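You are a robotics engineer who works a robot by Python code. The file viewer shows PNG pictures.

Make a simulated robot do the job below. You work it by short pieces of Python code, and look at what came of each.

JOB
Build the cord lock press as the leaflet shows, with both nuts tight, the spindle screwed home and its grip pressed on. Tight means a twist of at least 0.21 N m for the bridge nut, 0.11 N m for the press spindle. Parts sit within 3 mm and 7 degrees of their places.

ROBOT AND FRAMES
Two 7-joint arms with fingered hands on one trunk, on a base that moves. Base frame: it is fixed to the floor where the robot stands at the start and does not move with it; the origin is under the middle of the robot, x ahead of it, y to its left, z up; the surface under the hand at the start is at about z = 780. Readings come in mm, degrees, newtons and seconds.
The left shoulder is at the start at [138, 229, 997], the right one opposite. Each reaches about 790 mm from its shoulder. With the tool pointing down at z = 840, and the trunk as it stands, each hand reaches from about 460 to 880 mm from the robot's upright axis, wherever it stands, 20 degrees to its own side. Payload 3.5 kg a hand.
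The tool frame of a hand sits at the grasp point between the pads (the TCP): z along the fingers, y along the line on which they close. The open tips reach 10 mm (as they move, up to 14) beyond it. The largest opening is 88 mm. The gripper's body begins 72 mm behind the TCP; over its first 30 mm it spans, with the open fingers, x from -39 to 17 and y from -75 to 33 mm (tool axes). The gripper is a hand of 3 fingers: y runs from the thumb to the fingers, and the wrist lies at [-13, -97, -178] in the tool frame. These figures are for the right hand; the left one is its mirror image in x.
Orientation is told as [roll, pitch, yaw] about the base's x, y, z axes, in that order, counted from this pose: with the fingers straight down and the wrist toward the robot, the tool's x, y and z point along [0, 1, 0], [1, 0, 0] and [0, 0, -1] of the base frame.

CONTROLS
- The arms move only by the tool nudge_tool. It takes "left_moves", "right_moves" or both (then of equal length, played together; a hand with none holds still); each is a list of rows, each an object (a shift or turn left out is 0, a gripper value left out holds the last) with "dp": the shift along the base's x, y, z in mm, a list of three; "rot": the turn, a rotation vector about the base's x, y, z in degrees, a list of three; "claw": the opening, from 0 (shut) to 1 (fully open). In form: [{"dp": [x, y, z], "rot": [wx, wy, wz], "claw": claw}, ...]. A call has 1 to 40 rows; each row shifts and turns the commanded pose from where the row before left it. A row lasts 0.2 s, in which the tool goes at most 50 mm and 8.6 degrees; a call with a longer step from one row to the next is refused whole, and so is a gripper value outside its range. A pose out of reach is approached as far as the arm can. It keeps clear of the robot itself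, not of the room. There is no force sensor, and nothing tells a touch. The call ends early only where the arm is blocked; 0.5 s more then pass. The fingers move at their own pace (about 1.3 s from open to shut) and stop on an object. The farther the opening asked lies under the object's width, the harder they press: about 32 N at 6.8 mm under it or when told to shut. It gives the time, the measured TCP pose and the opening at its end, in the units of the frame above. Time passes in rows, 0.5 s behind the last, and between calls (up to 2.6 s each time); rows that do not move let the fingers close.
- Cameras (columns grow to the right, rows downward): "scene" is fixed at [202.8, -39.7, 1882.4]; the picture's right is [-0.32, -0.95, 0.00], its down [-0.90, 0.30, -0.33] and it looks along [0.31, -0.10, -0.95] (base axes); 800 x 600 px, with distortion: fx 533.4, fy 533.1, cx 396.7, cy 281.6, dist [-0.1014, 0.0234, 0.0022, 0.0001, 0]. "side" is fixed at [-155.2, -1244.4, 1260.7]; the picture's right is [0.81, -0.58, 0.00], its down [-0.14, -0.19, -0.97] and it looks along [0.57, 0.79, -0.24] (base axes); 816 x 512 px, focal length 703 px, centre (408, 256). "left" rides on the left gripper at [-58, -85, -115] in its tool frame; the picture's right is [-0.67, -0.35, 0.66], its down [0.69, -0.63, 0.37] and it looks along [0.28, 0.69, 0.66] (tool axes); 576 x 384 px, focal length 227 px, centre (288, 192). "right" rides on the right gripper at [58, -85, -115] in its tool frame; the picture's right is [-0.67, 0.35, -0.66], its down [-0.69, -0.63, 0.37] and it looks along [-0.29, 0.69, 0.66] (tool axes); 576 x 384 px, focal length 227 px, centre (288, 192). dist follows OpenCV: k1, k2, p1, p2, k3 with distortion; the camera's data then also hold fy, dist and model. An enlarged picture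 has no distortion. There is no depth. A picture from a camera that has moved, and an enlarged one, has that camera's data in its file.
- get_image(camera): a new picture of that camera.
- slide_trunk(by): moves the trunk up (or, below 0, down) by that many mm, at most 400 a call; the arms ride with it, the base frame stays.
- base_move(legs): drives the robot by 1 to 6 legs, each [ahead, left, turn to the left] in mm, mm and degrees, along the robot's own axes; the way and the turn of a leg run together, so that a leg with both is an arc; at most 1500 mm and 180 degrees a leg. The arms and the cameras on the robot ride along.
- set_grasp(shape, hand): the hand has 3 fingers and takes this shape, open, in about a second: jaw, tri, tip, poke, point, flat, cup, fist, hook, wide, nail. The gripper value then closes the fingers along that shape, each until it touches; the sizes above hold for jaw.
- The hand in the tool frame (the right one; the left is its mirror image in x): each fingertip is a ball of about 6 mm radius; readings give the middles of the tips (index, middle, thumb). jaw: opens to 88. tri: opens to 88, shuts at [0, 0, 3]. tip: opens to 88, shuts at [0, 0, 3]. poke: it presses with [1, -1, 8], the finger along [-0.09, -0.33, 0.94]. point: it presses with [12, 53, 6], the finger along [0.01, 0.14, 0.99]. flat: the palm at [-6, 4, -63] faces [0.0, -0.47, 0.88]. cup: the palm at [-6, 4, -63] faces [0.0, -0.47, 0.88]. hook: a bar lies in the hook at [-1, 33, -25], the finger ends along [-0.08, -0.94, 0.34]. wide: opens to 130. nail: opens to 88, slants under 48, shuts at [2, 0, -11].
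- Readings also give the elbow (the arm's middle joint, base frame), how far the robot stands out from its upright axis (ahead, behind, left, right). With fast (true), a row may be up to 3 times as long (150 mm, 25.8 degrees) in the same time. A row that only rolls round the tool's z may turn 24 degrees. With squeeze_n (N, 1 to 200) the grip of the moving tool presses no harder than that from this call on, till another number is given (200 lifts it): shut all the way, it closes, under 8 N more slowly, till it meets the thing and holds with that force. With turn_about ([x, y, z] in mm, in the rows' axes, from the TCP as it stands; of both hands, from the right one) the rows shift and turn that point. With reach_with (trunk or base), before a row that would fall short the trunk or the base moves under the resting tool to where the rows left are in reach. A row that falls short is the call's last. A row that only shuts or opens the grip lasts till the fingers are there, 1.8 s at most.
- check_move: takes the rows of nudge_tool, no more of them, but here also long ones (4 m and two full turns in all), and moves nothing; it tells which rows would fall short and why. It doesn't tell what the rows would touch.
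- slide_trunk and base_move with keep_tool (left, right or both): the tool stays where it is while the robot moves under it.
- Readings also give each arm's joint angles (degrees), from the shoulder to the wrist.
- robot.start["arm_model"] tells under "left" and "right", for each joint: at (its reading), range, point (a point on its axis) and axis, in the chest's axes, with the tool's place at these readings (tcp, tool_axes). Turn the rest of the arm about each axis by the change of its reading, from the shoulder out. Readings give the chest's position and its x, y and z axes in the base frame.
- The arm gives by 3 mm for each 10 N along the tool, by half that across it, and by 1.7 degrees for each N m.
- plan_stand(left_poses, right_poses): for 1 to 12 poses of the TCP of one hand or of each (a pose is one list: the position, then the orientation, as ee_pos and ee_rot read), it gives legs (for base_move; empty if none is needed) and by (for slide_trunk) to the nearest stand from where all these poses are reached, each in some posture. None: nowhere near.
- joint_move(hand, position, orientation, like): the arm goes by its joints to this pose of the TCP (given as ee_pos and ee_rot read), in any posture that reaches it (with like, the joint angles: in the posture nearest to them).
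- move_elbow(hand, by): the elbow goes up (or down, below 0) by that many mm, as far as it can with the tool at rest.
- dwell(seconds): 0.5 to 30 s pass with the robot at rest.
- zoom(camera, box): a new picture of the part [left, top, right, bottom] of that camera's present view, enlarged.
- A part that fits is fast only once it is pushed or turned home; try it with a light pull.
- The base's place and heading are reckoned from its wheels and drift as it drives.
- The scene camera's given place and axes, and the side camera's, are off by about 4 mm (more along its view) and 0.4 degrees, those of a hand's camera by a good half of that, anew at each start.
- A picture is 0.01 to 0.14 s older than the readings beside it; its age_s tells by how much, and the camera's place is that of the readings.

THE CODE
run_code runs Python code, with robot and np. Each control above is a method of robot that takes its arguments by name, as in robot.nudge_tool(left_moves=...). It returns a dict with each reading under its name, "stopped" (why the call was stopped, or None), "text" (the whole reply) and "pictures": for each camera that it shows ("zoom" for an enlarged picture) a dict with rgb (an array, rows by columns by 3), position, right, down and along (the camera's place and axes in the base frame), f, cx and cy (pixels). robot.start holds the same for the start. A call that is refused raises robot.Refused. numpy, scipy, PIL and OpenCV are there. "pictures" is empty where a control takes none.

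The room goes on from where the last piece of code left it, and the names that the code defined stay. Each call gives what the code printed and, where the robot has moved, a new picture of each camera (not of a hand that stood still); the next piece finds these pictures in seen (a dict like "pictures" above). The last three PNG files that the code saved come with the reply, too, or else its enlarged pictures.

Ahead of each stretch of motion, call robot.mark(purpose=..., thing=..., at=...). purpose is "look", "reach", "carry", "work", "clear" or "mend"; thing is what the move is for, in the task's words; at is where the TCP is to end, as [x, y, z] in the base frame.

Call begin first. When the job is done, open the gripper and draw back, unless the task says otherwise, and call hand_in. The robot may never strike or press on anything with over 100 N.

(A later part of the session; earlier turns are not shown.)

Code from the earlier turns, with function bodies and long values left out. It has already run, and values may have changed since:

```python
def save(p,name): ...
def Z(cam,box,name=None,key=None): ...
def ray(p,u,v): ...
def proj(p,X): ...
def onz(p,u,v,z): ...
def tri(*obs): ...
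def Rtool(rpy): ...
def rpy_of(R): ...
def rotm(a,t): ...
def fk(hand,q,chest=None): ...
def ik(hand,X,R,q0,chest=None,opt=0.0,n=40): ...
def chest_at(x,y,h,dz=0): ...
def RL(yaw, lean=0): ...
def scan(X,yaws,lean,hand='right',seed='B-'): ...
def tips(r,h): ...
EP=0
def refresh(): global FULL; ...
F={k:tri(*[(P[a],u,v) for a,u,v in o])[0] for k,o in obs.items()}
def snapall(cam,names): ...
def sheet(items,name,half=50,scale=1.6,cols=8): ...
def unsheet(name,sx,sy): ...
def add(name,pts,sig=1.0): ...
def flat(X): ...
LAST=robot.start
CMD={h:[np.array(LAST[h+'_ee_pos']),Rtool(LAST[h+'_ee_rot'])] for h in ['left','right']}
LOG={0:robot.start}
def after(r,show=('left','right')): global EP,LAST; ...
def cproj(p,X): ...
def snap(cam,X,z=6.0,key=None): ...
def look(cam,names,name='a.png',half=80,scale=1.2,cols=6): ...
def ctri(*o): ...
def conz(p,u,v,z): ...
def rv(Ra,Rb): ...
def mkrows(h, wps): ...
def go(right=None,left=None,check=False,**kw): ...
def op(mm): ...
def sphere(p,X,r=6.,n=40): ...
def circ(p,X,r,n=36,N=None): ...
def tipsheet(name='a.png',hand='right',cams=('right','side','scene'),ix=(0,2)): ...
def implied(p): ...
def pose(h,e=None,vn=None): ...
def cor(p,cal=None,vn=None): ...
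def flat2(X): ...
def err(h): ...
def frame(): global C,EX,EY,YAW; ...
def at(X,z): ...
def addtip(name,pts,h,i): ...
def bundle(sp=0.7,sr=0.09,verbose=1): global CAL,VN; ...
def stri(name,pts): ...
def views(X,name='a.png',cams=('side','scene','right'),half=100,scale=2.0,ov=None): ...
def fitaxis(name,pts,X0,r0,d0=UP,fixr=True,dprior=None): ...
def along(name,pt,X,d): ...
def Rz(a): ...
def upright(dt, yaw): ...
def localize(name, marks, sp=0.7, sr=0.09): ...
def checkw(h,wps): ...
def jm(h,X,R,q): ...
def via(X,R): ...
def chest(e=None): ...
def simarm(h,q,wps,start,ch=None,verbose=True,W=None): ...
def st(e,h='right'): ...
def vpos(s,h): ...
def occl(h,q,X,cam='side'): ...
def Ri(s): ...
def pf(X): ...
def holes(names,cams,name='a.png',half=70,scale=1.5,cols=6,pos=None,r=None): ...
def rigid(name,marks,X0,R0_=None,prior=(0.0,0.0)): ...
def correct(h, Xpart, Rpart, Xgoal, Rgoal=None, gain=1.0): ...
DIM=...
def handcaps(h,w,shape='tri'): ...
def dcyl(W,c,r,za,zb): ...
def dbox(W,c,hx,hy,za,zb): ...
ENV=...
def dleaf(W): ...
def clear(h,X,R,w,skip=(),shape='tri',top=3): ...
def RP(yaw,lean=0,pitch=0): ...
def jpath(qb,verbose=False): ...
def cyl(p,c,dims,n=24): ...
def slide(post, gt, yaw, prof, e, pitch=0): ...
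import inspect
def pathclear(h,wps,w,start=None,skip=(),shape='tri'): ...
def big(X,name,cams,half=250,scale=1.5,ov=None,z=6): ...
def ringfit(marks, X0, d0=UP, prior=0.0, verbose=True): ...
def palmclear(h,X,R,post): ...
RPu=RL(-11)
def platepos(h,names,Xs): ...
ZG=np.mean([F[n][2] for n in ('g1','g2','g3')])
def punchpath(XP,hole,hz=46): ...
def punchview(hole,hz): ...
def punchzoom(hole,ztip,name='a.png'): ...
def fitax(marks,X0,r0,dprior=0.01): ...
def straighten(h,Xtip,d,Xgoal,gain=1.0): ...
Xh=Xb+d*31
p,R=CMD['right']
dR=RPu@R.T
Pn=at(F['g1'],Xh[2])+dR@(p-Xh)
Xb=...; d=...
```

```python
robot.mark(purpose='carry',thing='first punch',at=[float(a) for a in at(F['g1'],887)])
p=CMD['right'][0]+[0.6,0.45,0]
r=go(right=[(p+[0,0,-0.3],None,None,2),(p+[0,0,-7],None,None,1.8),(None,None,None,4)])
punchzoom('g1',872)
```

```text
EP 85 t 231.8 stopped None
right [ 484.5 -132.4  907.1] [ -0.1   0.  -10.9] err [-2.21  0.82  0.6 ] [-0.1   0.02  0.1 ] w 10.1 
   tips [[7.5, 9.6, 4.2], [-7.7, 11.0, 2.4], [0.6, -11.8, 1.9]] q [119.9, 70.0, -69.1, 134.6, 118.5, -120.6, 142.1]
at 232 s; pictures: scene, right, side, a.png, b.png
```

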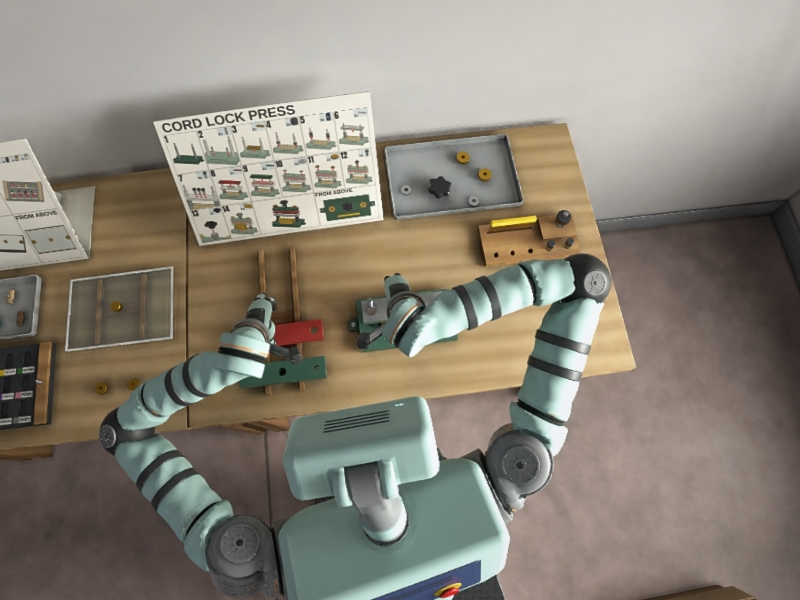

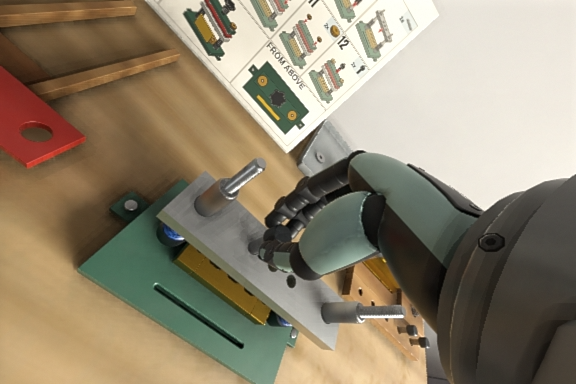

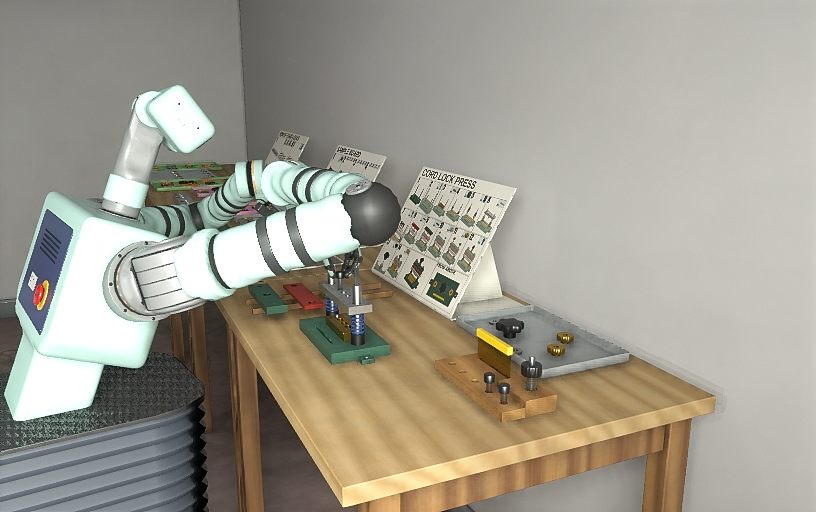

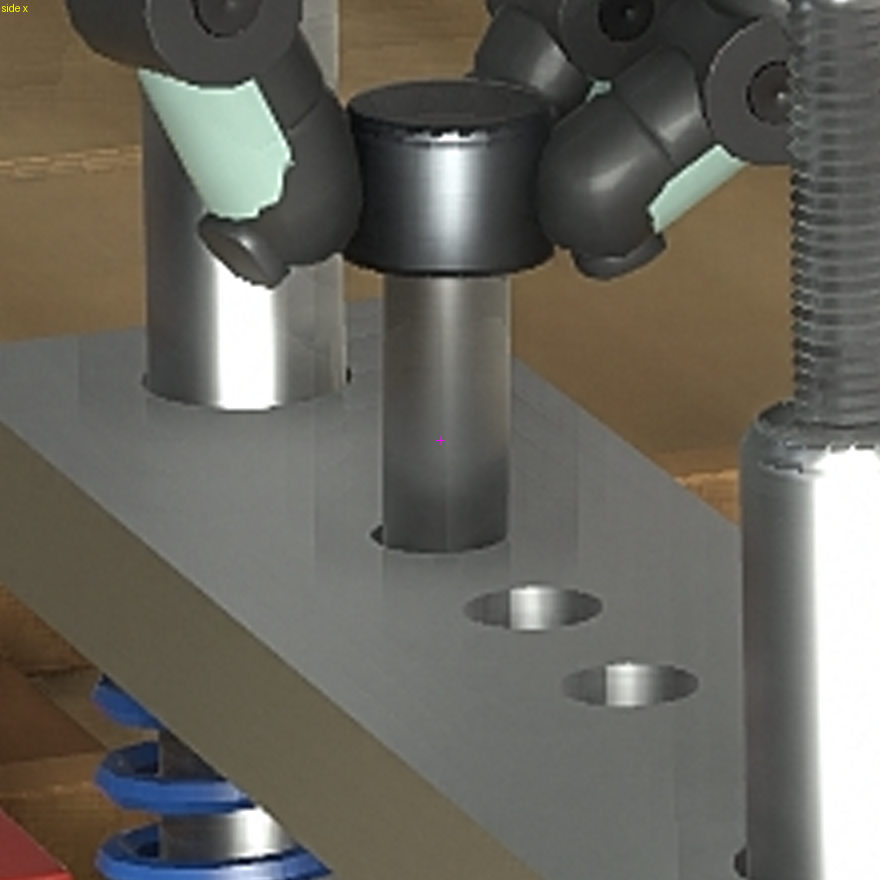

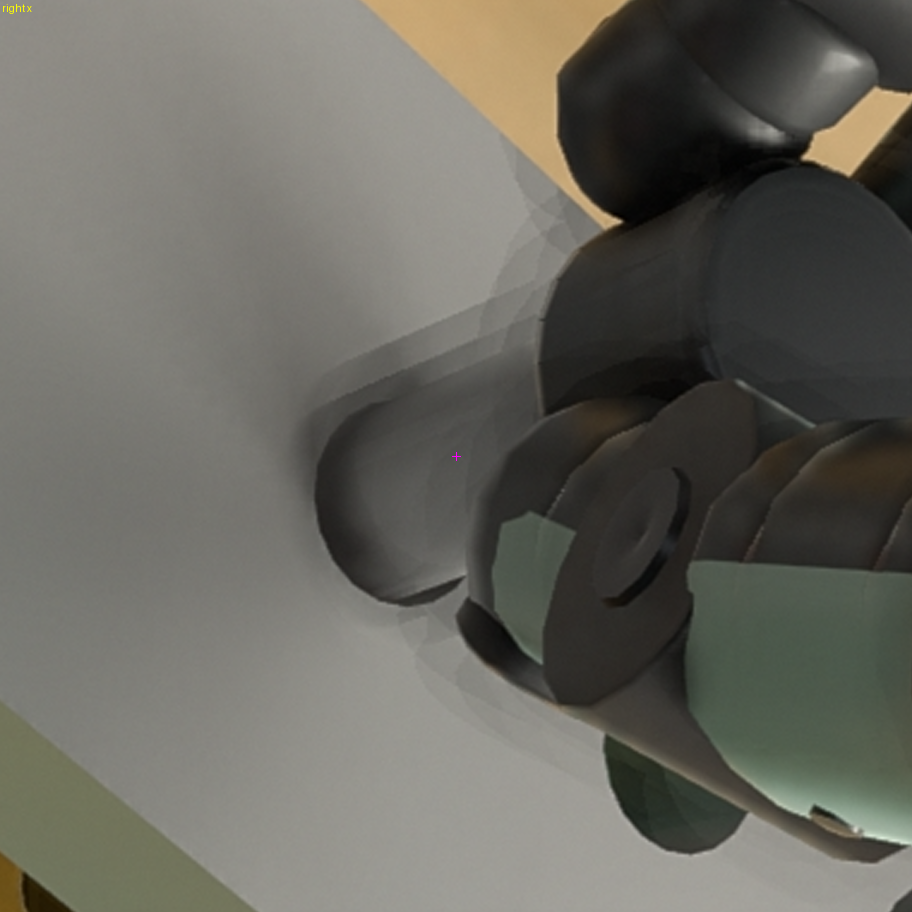

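```python
p=CMD['right'][0]+[-0.4,0.4,0]
r=go(right=[(p+[0,0,-14],None,None,5),(p+[0,0,-18],None,None,4),(None,None,op(26),4)])
ENV['p1']=lambda W:dcyl(W,F['g1'],8,ZG,ZG+12)
def backpath(pu):
    p=CMD['right'][0];XP=at(F[pu],820.3)-RPu@[0,-1.8,3]
    return [(p+[0,0,20],None,None,10),(at(p,932)+EX*28-EY*10,None,None,25),(at(F['postR'],940)+EX*64-EY*25,None,op(28),40),(XP+[0,28,75],None,None,46),(XP+[0,0,35],None,None,26),(XP+[0,0,8],None,None,14),(XP,None,None,4),(None,None,None,4)],XP
wp,XP=backpath('pu2');pathclear('right',wp,26,skip=('pu2',))
views(F['g1']+[0,0,8],'a.png',('side','right'),half=200,scale=1.3,ov=lambda p:cyl(p,F['g1']+[0,0,12],DIM['pu'][:2]))
```

```text
EP 86 t 233.9 stopped None
right [ 486.  -132.2  889.3] [ -0.1   0.  -10.9] err [-0.31  0.62  0.8 ] [-0.1   0.02  0.1 ] w 23.9 
   tips [[7.3, 19.6, 4.3], [-7.4, 19.2, 2.5], [-0.4, -18.6, 2.5]] q [115.7, 69.1, -68.6, 136.0, 115.1, -121.0, 143.7]
   [ 486. -133.  908.] (3.2, 'p1', np.float64(0.33))
   [ 512. -148.  932.] (14.7, 'p1', np.float64(0.17))
   [ 524. -261.  940.] (17.4, 'postR', np.float64(0.68))
   [ 530. -478.  898.] (38.8, 'postR', np.float64(0.03))
   [ 530. -506.  858.] (13.6, 'spin', np.float64(1.0))
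   [ 530. -506.  831.] (3.0, 'spin', np.float64(1.0))
   [ 530. -506.  823.] (3.0, 'spin', np.float64(1.0))
   [ 530. -506.  823.] (3.0, 'spin', np.float64(1.0))
at 234 s; pictures: scene, right, side, a.png
```

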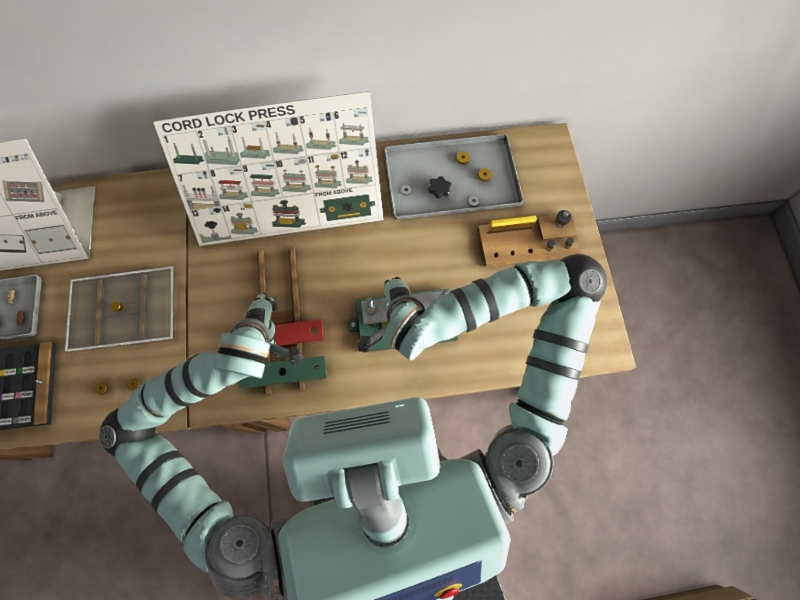

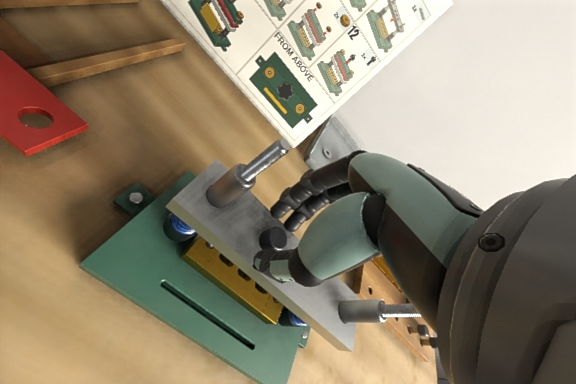

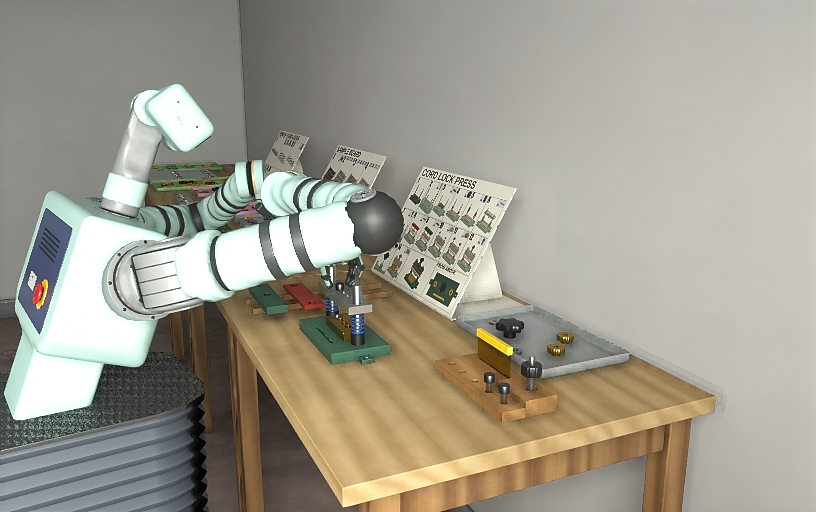

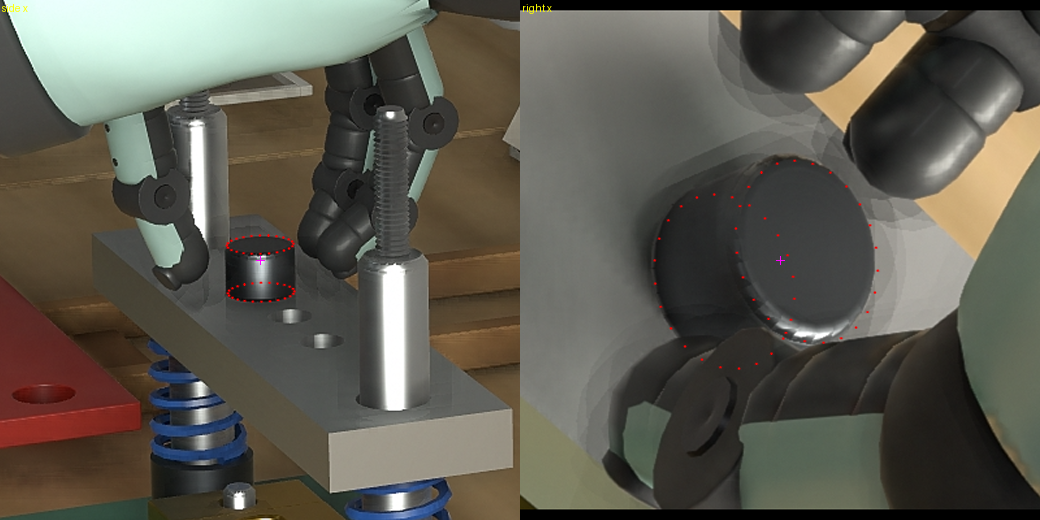

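```python
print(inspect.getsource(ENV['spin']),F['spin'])
for pu in ('pu2','pu3'):
  for yaw in range(-60,61,10):
    R=RL(yaw);X=at(F[pu],820.3)-R@[0,-1.8,3]
    c=min(clear('right',X+[0,0,dz],R,26,skip=('pu2',pu))[0] for dz in (0,10,20,30,40))
    q,e_,mg,el=ik('right',X,R,LOG[81]['right_joint angles'],chest())
    print(pu,yaw,c,q.round(),round(mg))
```

```text
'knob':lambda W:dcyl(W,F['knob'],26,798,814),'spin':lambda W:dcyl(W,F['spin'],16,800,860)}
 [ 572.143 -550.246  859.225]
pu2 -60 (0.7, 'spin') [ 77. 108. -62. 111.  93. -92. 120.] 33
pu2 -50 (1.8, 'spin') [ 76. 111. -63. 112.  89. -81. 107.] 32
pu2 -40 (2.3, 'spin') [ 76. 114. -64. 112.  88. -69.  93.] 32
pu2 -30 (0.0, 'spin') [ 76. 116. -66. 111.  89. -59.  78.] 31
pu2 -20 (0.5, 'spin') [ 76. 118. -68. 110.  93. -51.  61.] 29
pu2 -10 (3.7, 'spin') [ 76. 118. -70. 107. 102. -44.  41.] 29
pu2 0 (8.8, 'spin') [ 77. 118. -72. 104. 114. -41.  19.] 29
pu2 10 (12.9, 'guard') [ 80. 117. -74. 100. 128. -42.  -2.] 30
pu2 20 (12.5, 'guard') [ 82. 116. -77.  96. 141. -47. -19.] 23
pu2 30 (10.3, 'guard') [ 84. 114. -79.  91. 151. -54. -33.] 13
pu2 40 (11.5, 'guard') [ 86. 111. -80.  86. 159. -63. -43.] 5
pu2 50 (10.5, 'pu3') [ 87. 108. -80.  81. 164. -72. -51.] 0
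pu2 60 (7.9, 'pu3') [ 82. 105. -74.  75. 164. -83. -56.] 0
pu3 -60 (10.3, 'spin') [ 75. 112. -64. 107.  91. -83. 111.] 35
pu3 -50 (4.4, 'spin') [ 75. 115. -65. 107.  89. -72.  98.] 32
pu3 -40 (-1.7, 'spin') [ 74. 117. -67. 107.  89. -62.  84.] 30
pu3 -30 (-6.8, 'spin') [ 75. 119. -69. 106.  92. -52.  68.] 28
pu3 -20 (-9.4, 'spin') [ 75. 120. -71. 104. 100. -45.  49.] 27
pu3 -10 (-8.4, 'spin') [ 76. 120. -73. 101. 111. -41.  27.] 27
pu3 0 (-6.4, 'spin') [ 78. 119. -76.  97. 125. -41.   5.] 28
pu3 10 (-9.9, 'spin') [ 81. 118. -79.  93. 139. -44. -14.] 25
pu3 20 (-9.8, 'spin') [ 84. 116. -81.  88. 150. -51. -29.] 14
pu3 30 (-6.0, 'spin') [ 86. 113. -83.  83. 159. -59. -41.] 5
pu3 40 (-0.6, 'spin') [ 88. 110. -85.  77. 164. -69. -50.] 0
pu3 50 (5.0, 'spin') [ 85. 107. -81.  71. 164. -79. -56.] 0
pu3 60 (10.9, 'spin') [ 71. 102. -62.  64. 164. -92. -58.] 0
at 234 s; pictures: none, as the robot has not moved
```

```python
def backpath(pu,yaw):
    p=CMD['right'][0];R=RL(yaw);XP=at(F[pu],820.3)-R@[0,-1.8,3];Rm=RL(-11+(yaw+11)*0.25)
    return [(p+[0,0,20],None,None,10),(at(p,932)+EX*28-EY*10,None,None,25),(at(F['postR'],940)+EX*64-EY*25,Rm,None,40),(XP+[0,28,75],R,None,46),(XP+[0,0,35],None,None,26),(XP+[0,0,8],None,None,14),(XP,None,None,4),(None,None,None,4)],XP,R
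wp,XP,RP2=backpath('pu2',8);pathclear('right',wp,26,skip=('pu2',))
robot.mark(purpose='reach',thing='second punch',at=[float(a) for a in XP])
r=go(right=wp)
if not r['stopped']: r=go(right=[(None,None,0.0,4)],squeeze_n=6)
views(F['pu2']-[0,0,8],'a.png',('side','scene','right'),half=200,scale=1.3,ov=lambda p:cyl(p,F['pu2'],DIM['pu'][:3]))
```

```text
[ 486. -133.  908.] (3.2, 'p1', np.float64(0.33))
   [ 512. -148.  932.] (14.7, 'p1', np.float64(0.17))
   [ 524. -261.  940.] (17.7, 'postR', np.float64(0.68))
   [ 530. -478.  898.] (40.8, 'postR', np.float64(0.03))
   [ 530. -506.  858.] (20.3, 'spin', np.float64(1.0))
   [ 530. -506.  831.] (13.5, 'spin', np.float64(1.0))
   [ 530. -506.  823.] (12.3, 'guard', np.float64(1.0))
   [ 530. -506.  823.] (12.3, 'guard', np.float64(1.0))
EP 87 t 237.9 stopped None
right [ 529.1 -504.9  823.9] [0.  0.  7.8] err [-0.63  0.77  0.6 ] [ 0.   0.  -0.2] w 24.2 
   tips [[7.3, 19.6, 4.3], [-7.4, 19.2, 2.5], [-0.4, -20.2, 2.8]] q [77.1, 118.6, -71.4, 102.4, 125.3, -41.7, 3.4]
EP 88 t 239.0 stopped None
right [ 529.6 -504.4  824.2] [0.  0.  7.8] err [-0.13  1.27  0.9 ] [ 0.   0.  -0.2] w 8.2 
   tips [[6.8, 9.8, 3.0], [-6.5, 11.7, 4.0], [-0.3, -12.3, 2.4]] q [77.1, 118.5, -71.3, 102.4, 125.1, -41.8, 3.6]
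at 239 s; pictures: scene, right, side, a.png
```

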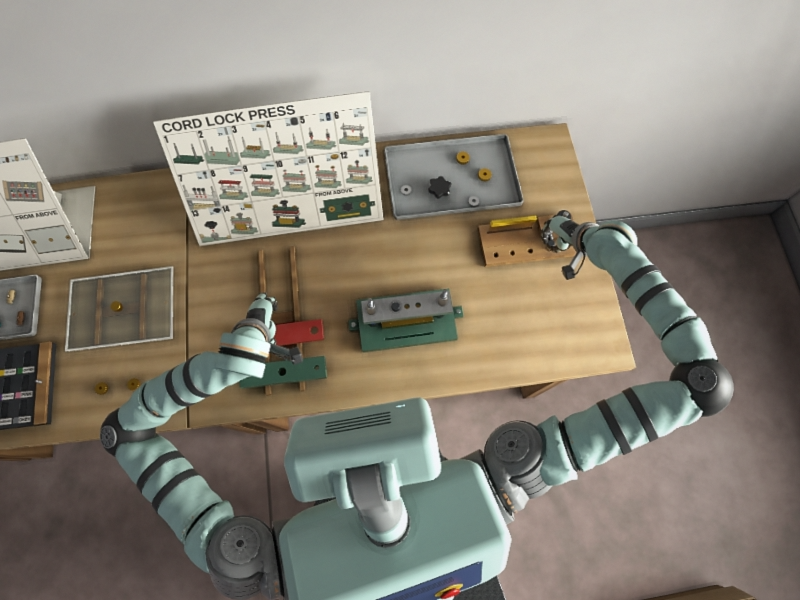

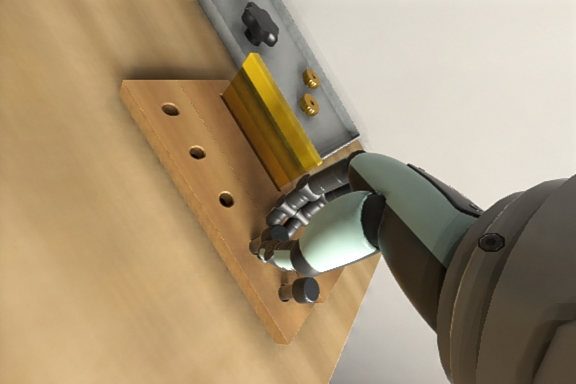

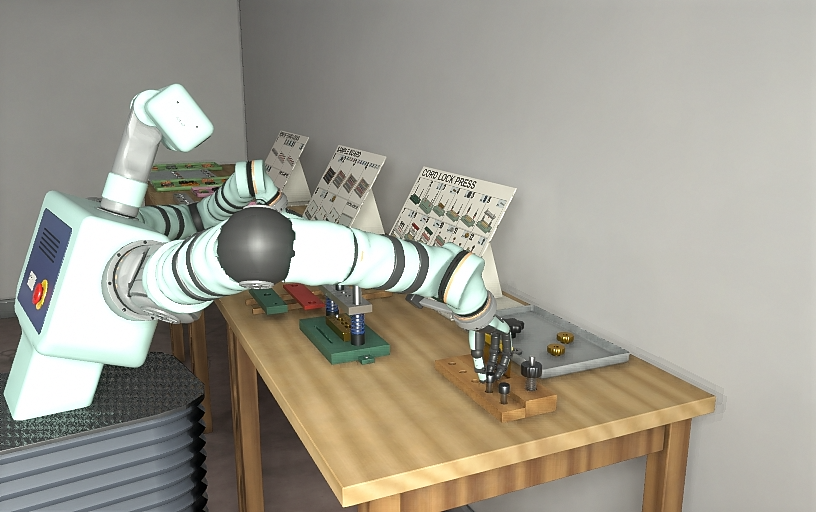

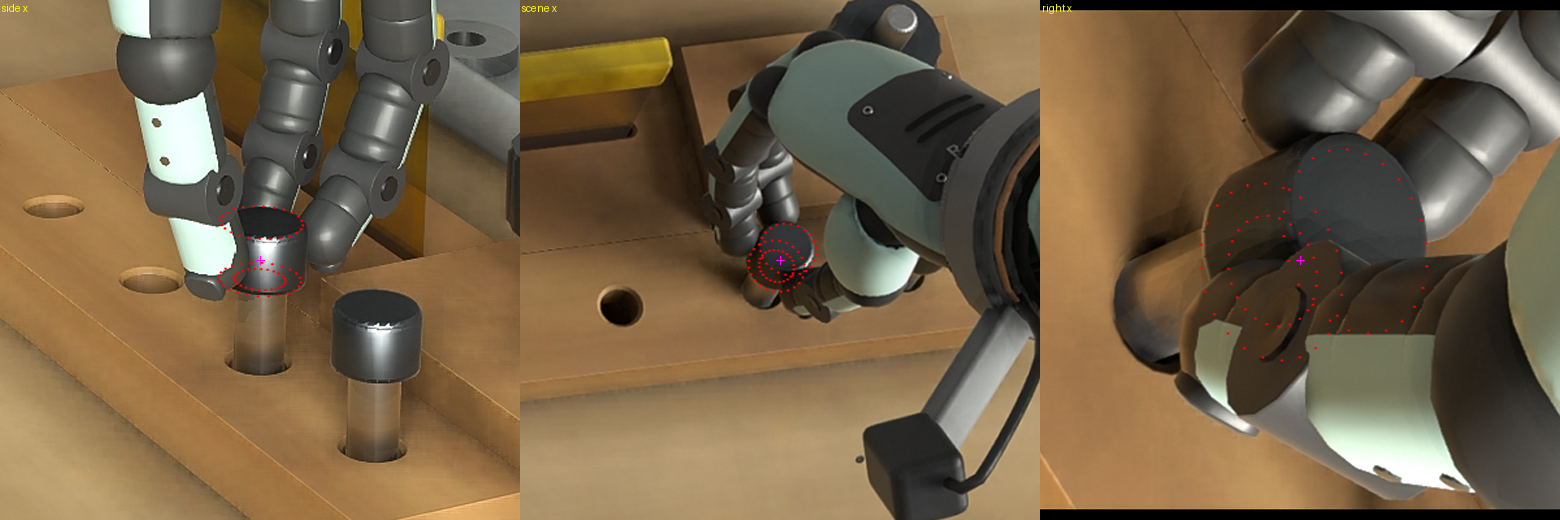

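```python
ENV.pop('pu2',None)
gp=RPu.T@np.array([-1.9,-0.1,2.6])
def punchpath(XP,hole,hz,yaw):
    Hh=at(F[hole],ZG+hz)-RPu@gp;Rm=RL(-11+(yaw+11)*0.25)
    return [(XP+[0,0,8],None,None,4),(XP+[0,0,32],None,None,12),(XP+[-3,25,75],None,None,28),(at(F['postR'],940)+EX*62-EY*25,Rm,None,45),(at(Hh,938)+EX*30-EY*10,RPu,None,35),(Hh+[0,0,9],None,None,14),(Hh,None,None,4),(None,None,None,4),(None,None,None,4)]
wp=punchpath(XP,'g2',43.5,8);pathclear('right',wp,10)
robot.mark(purpose='carry',thing='second punch',at=[float(a) for a in at(F['g2'],888)])
r=go(right=wp)
punchzoom('g2',877)
```

```text
[ 530. -506.  831.] (13.7, 'spin', np.float64(0.5))
   [ 530. -506.  855.] (14.5, 'spin', np.float64(0.25))
   [ 527. -481.  898.] (25.7, 'spin', np.float64(0.12))
   [ 522. -261.  940.] (39.0, 'postR', np.float64(1.0))
   [ 510. -171.  938.] (20.7, 'postR', np.float64(0.4))
   [ 482. -155.  926.] (30.4, 'p1', np.float64(1.0))
   [ 482. -155.  917.] (22.0, 'p1', np.float64(1.0))
   [ 482. -155.  917.] (22.0, 'p1', np.float64(1.0))
   [ 482. -155.  917.] (22.0, 'p1', np.float64(1.0))
EP 89 t 243.7 stopped None
right [ 482.2 -153.5  917.9] [  0.   -0.2 -10.8] err [0.03 1.77 0.7 ] [-0.04 -0.2   0.2 ] w 8.2 
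   tips [[7.1, 9.0, 4.4], [-9.0, 10.0, 3.9], [-1.9, -11.7, 2.1]] q [114.8, 74.3, -62.1, 136.2, 120.8, -123.3, 139.7]
at 244 s; pictures: scene, right, side, a.png, b.png
```

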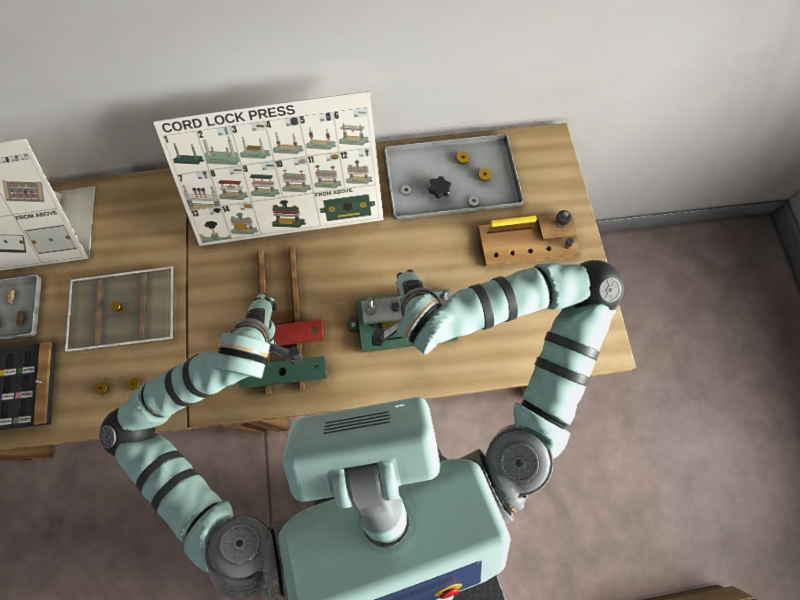

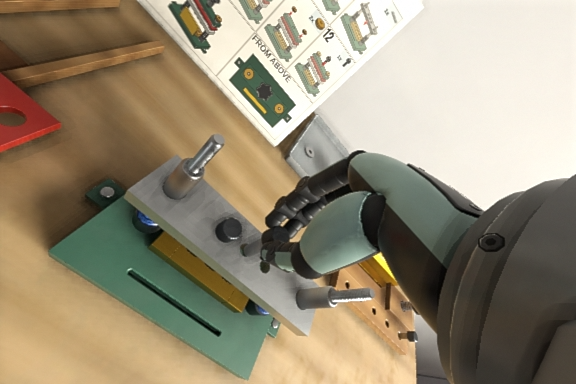

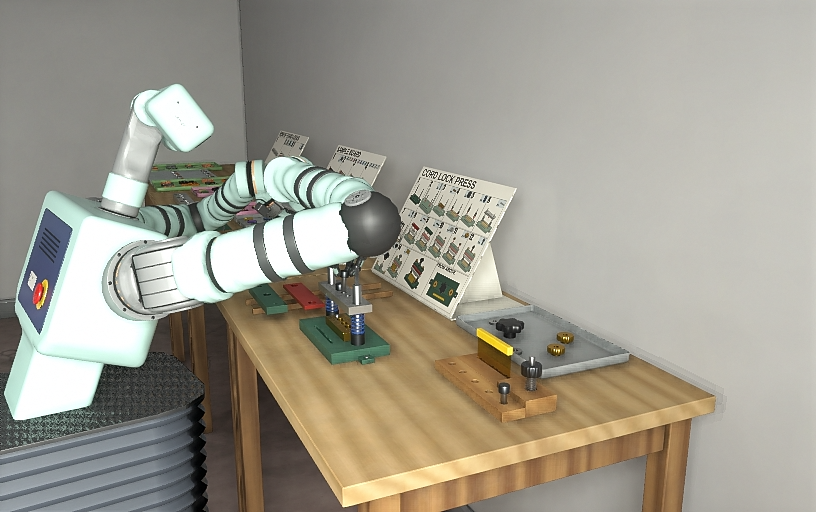

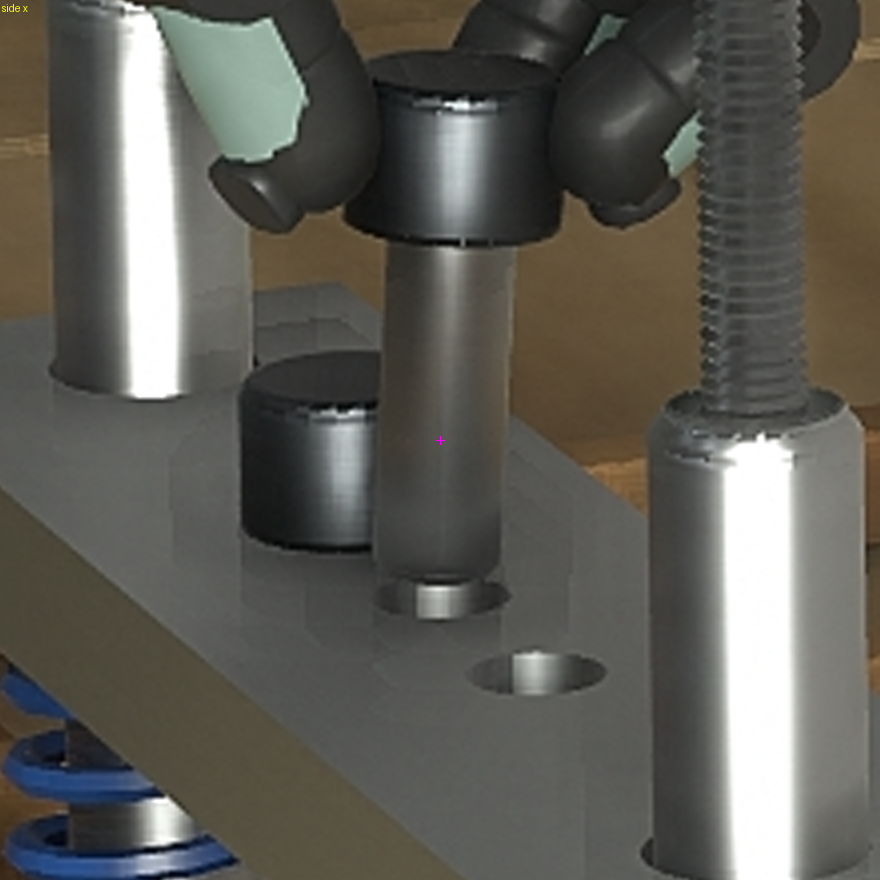

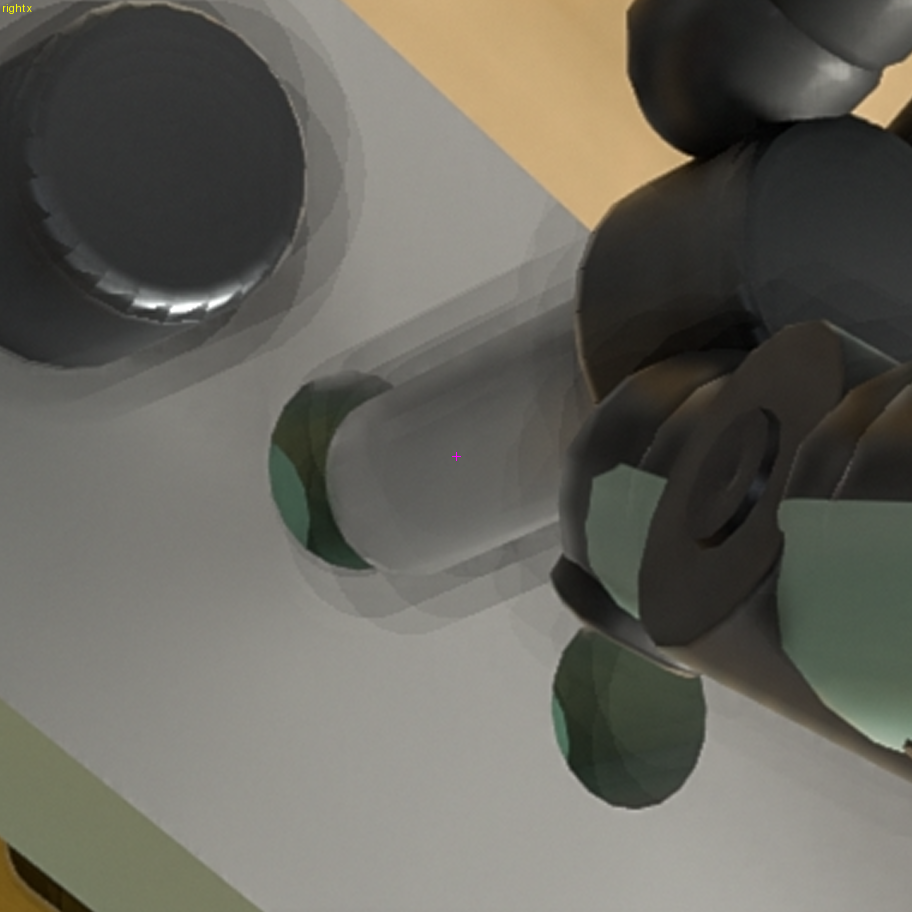

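```python
localize('b.png',[(349,470,'g2'),(629,713,'g3')])
Xb,d=fitax([('a.png',386,255),('a.png',515,255),('a.png',374,545),('a.png',502,545),('b.png',395,385),('b.png',570,306),('b.png',435,569),('b.png',555,519)],at(F['g2'],877.5),5,dprior=0.5)
print(along('a.png',(437,566),Xb,d),along('a.png',(460,76),Xb,d),pf(Xb),CMD['right'][0]);print(conz(*unsheet('a.png',443,597)[:3],ZG)-F['g2'])
```

```text
loc ('right', 89) [-0.37 -1.24  0.12 -0.01  0.    0.  ] [ 1.   0.7 -0.7 -0.4]
axis off [-1.2  -0.99  0.  ] d [ 0.062 -0.016  0.998] tilt 3.7 r 4.92 res [ 0.03  0.03  0.01  0.01  0.01 -0.05  0.04 -0.09]
[ 479.178 -156.389  879.222] [ 481.604 -157.007  918.295] [ -1.   -0.9 877.5] [ 482.171 -155.272  917.201]
[-0.071 -0.074  0.015]
at 244 s; pictures: none, as the robot has not moved
```

```python
p=CMD['right'][0]+[1.1,1.0,-1.2]
r=go(right=[(p,None,None,2),(None,None,None,4)])
punchzoom('g2',877)
```

```text
EP 90 t 244.3 stopped None
right [ 483.  -153.6  917. ] [ -0.1  -0.2 -10.8] err [-0.27  0.67  1.  ] [-0.14 -0.18  0.2 ] w 7.1 
   tips [[7.1, 9.0, 4.4], [-9.0, 10.0, 3.9], [-1.9, -11.7, 3.2]] q [114.7, 74.0, -62.2, 136.1, 120.6, -123.3, 139.8]
at 244 s; pictures: scene, side, a.png, b.png
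```

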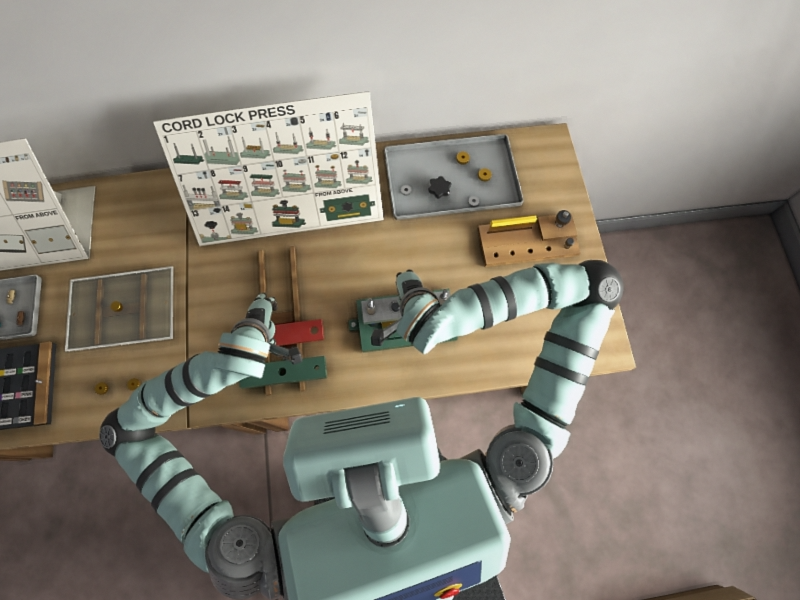

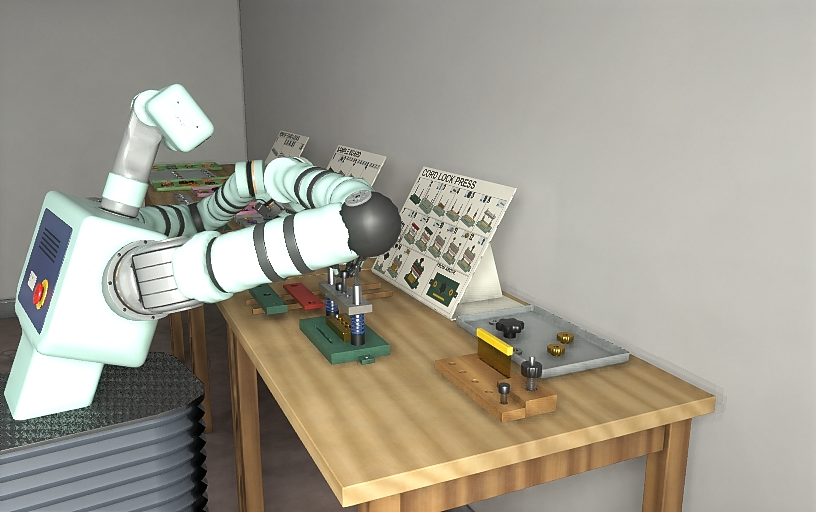

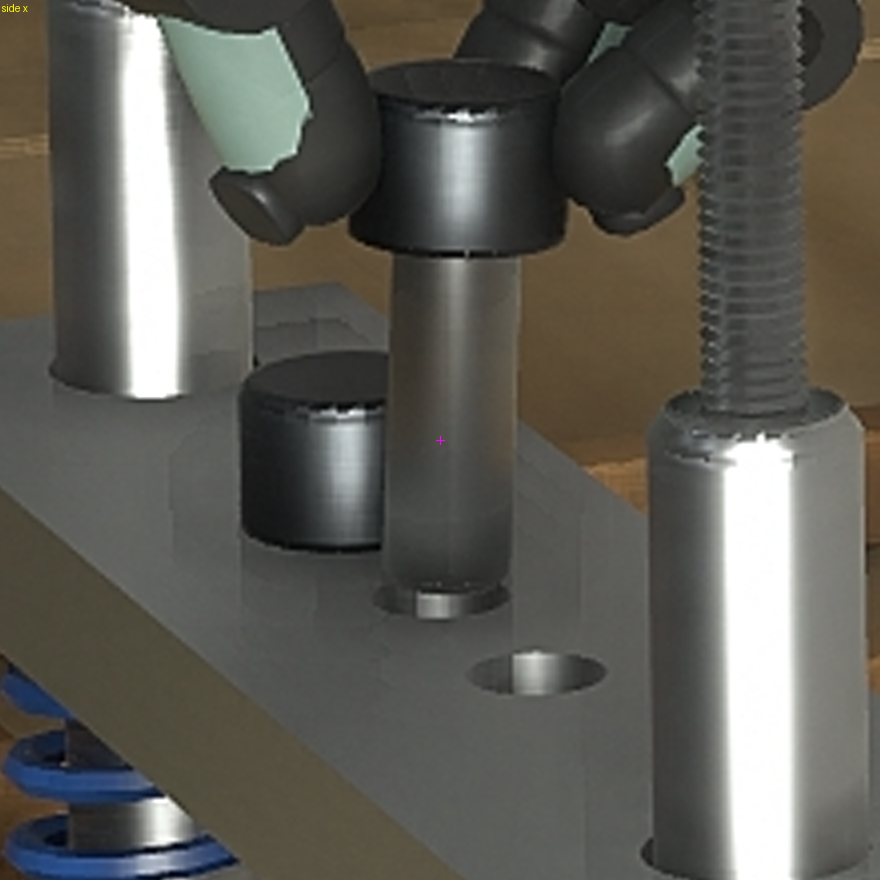

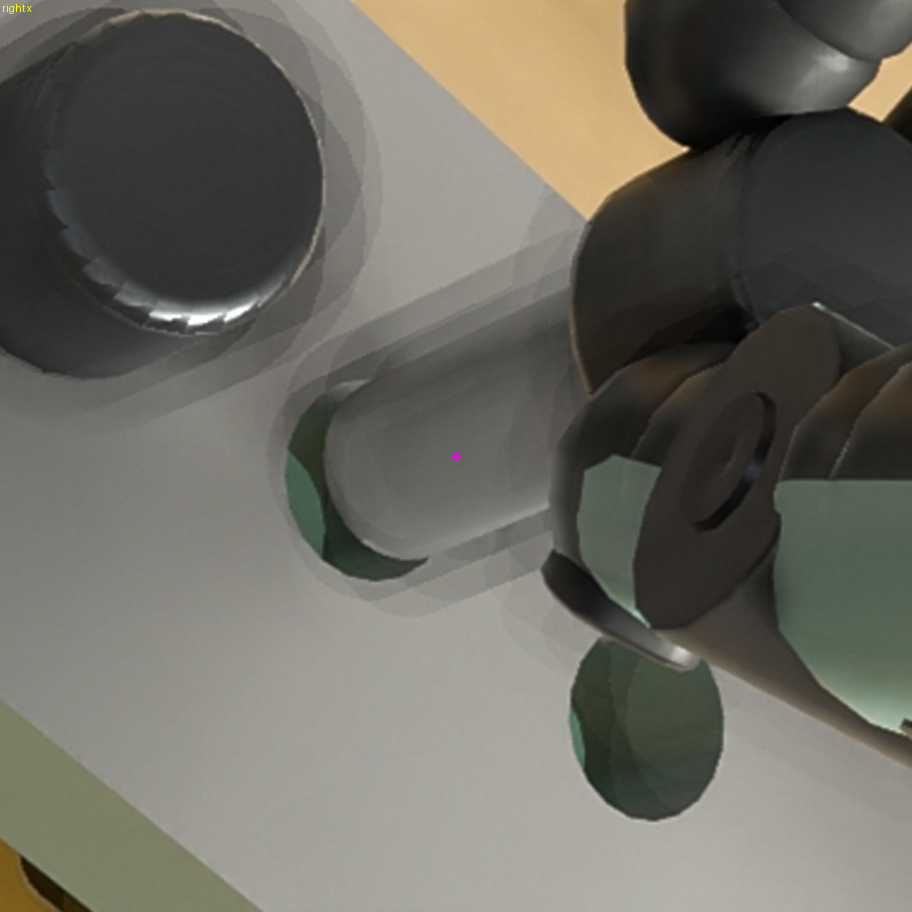

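```python
localize('b.png',[(367,480,'g2'),(647,724,'g3')])
Xb,d=fitax([('a.png',391,265),('a.png',520,265),('a.png',383,555),('a.png',511,555),('b.png',372,378),('b.png',565,291),('b.png',430,556),('b.png',545,509)],at(F['g2'],877),5,dprior=0.5)
off=(Xb-at(F['g2'],877))+[0.35,0,0]
if np.linalg.norm(off)<1.6:
    p=CMD['right'][0]-off
    r=go(right=[(p+[0,0,-0.5],None,None,2),(p+[0,0,-6.5],None,None,2),(None,None,None,4)])
    punchzoom('g2',872)
```

```text
loc ('right', 90) [-0.18 -0.21 -0.32  0.    0.    0.  ] [ 0.7  0.6 -0.7 -0.5]
axis off [ 0.22 -0.07  0.  ] d [ 0.052 -0.007  0.999] tilt 3.0 r 4.96 res [-0.   -0.   -0.02 -0.02  0.04 -0.02  0.06 -0.04]
EP 91 t 245.5 stopped None
right [ 481.6 -154.5  909.5] [  0.   -0.2 -10.8] err [-1.1  -0.29 -0.  ] [-0.04 -0.2   0.2 ] w 9.5 
   tips [[7.3, 8.7, 3.6], [-8.1, 11.2, 3.9], [-0.2, -11.4, 2.8]] q [113.9, 74.0, -62.5, 136.8, 119.4, -122.9, 140.1]
at 246 s; pictures: scene, right, side, a.png, b.png
```

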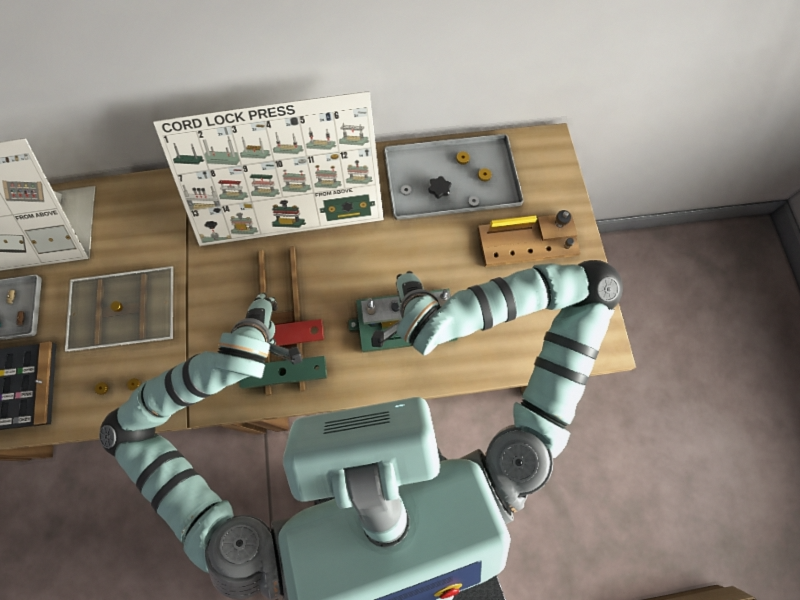

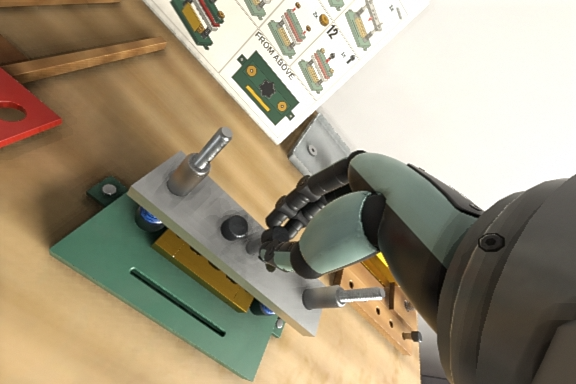

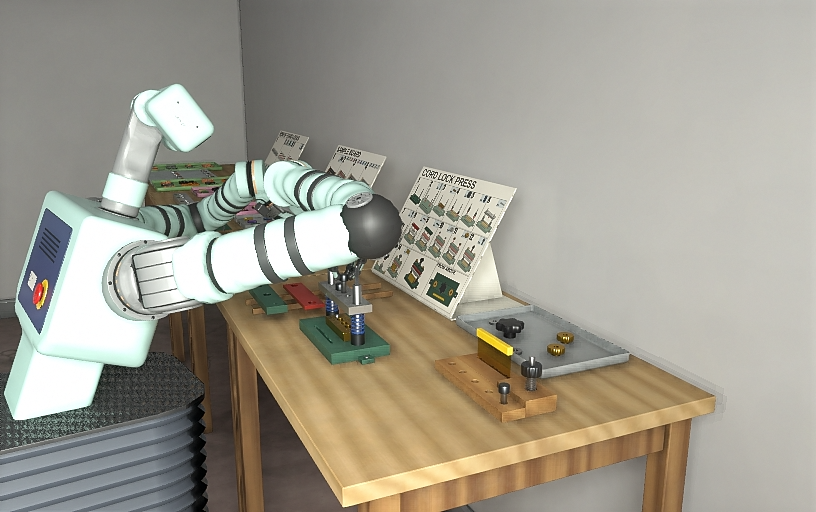

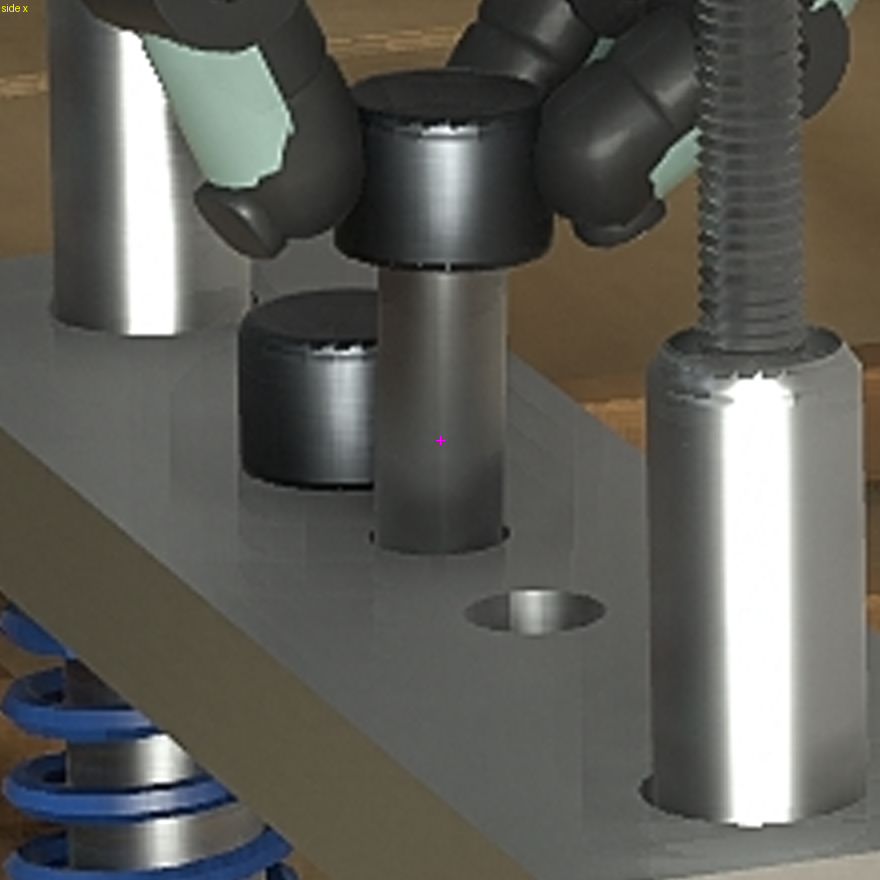

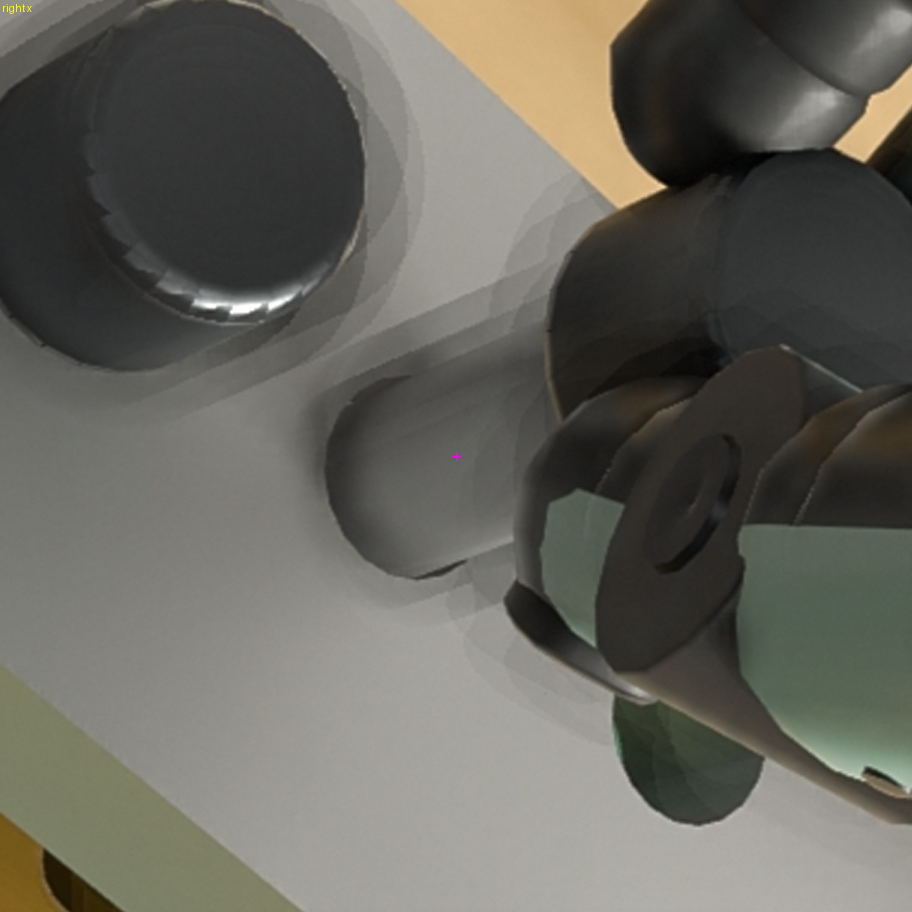

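```python
p=CMD['right'][0]+[-0.7,0.2,0]
r=go(right=[(p+[0,0,-14],None,None,5),(p+[0,0,-18.5],None,None,4.5),(None,None,op(26),4)])
ENV['p2']=lambda W:dcyl(W,F['g2'],8,ZG,ZG+12)
wp,XP,RP3=backpath('pu3',-62);pathclear('right',wp,26,skip=('pu3',))
o=simarm('right',LAST['right_joint angles'],wp[:-1],st(EP,'right'))
views(F['g2']+[0,0,8],'a.png',('side','right'),half=200,scale=1.3,ov=lambda p:cyl(p,F['g2']+[0,0,12],DIM['pu'][:2]))
```

```text
EP 92 t 247.6 stopped None
right [ 481.9 -152.3  891.7] [  0.   -0.2 -10.8] err [-0.1   1.71  0.7 ] [-0.04 -0.2   0.2 ] w 23.7 
   tips [[7.2, 18.1, 3.1], [-8.3, 19.3, 4.4], [-0.1, -19.6, 3.0]] q [111.3, 73.4, -63.5, 138.2, 115.7, -121.9, 141.1]
   [ 482. -154.  911.] (4.6, 'p2', np.float64(0.33))
   [ 508. -169.  932.] (16.7, 'p2', np.float64(0.17))
   [ 524. -261.  940.] (16.9, 'postR', np.float64(0.6))
   [ 521. -520.  898.] (36.3, 'spin', np.float64(1.0))
   [ 521. -548.  858.] (14.6, 'spin', np.float64(0.88))
   [ 521. -548.  831.] (12.0, 'spin', np.float64(1.0))
   [ 521. -548.  823.] (11.5, 'spin', np.float64(1.0))
   [ 521. -548.  823.] (11.5, 'spin', np.float64(1.0))
[ 482. -154.  911.] [ 114.   74.  -63.  137.  120. -123.  140.] e0 m7 [ 355. -433. 1067.] 1067
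[ 508. -169.  932.] [ 113.   76.  -59.  131.  119. -122.  131.] e0 m13 [ 348. -441. 1065.] 1065
[ 524. -261.  940.] [ 108.   89.  -58.  127.  119. -121.  127.] e0 m17 [ 294. -482. 1064.] 1064
[ 521. -520.  898.] [  92.  112.  -65.  108.  104. -104.  117.] e0 m35 [ 184. -518. 1070.] 1063
[ 521. -548.  858.] [ 88. 113. -70. 106.  97. -91. 112.] e0 m34 [ 179. -519. 1068.] 1068
[ 521. -548.  831.] [ 86. 112. -72. 107.  93. -87. 113.] e0 m35 [ 182. -520. 1065.] 1065
[ 521. -548.  823.] [ 85. 112. -72. 107.  92. -86. 114.] e0 m35 [ 184. -520. 1063.] 1063
at 248 s; pictures: scene, right, side, a.png
```

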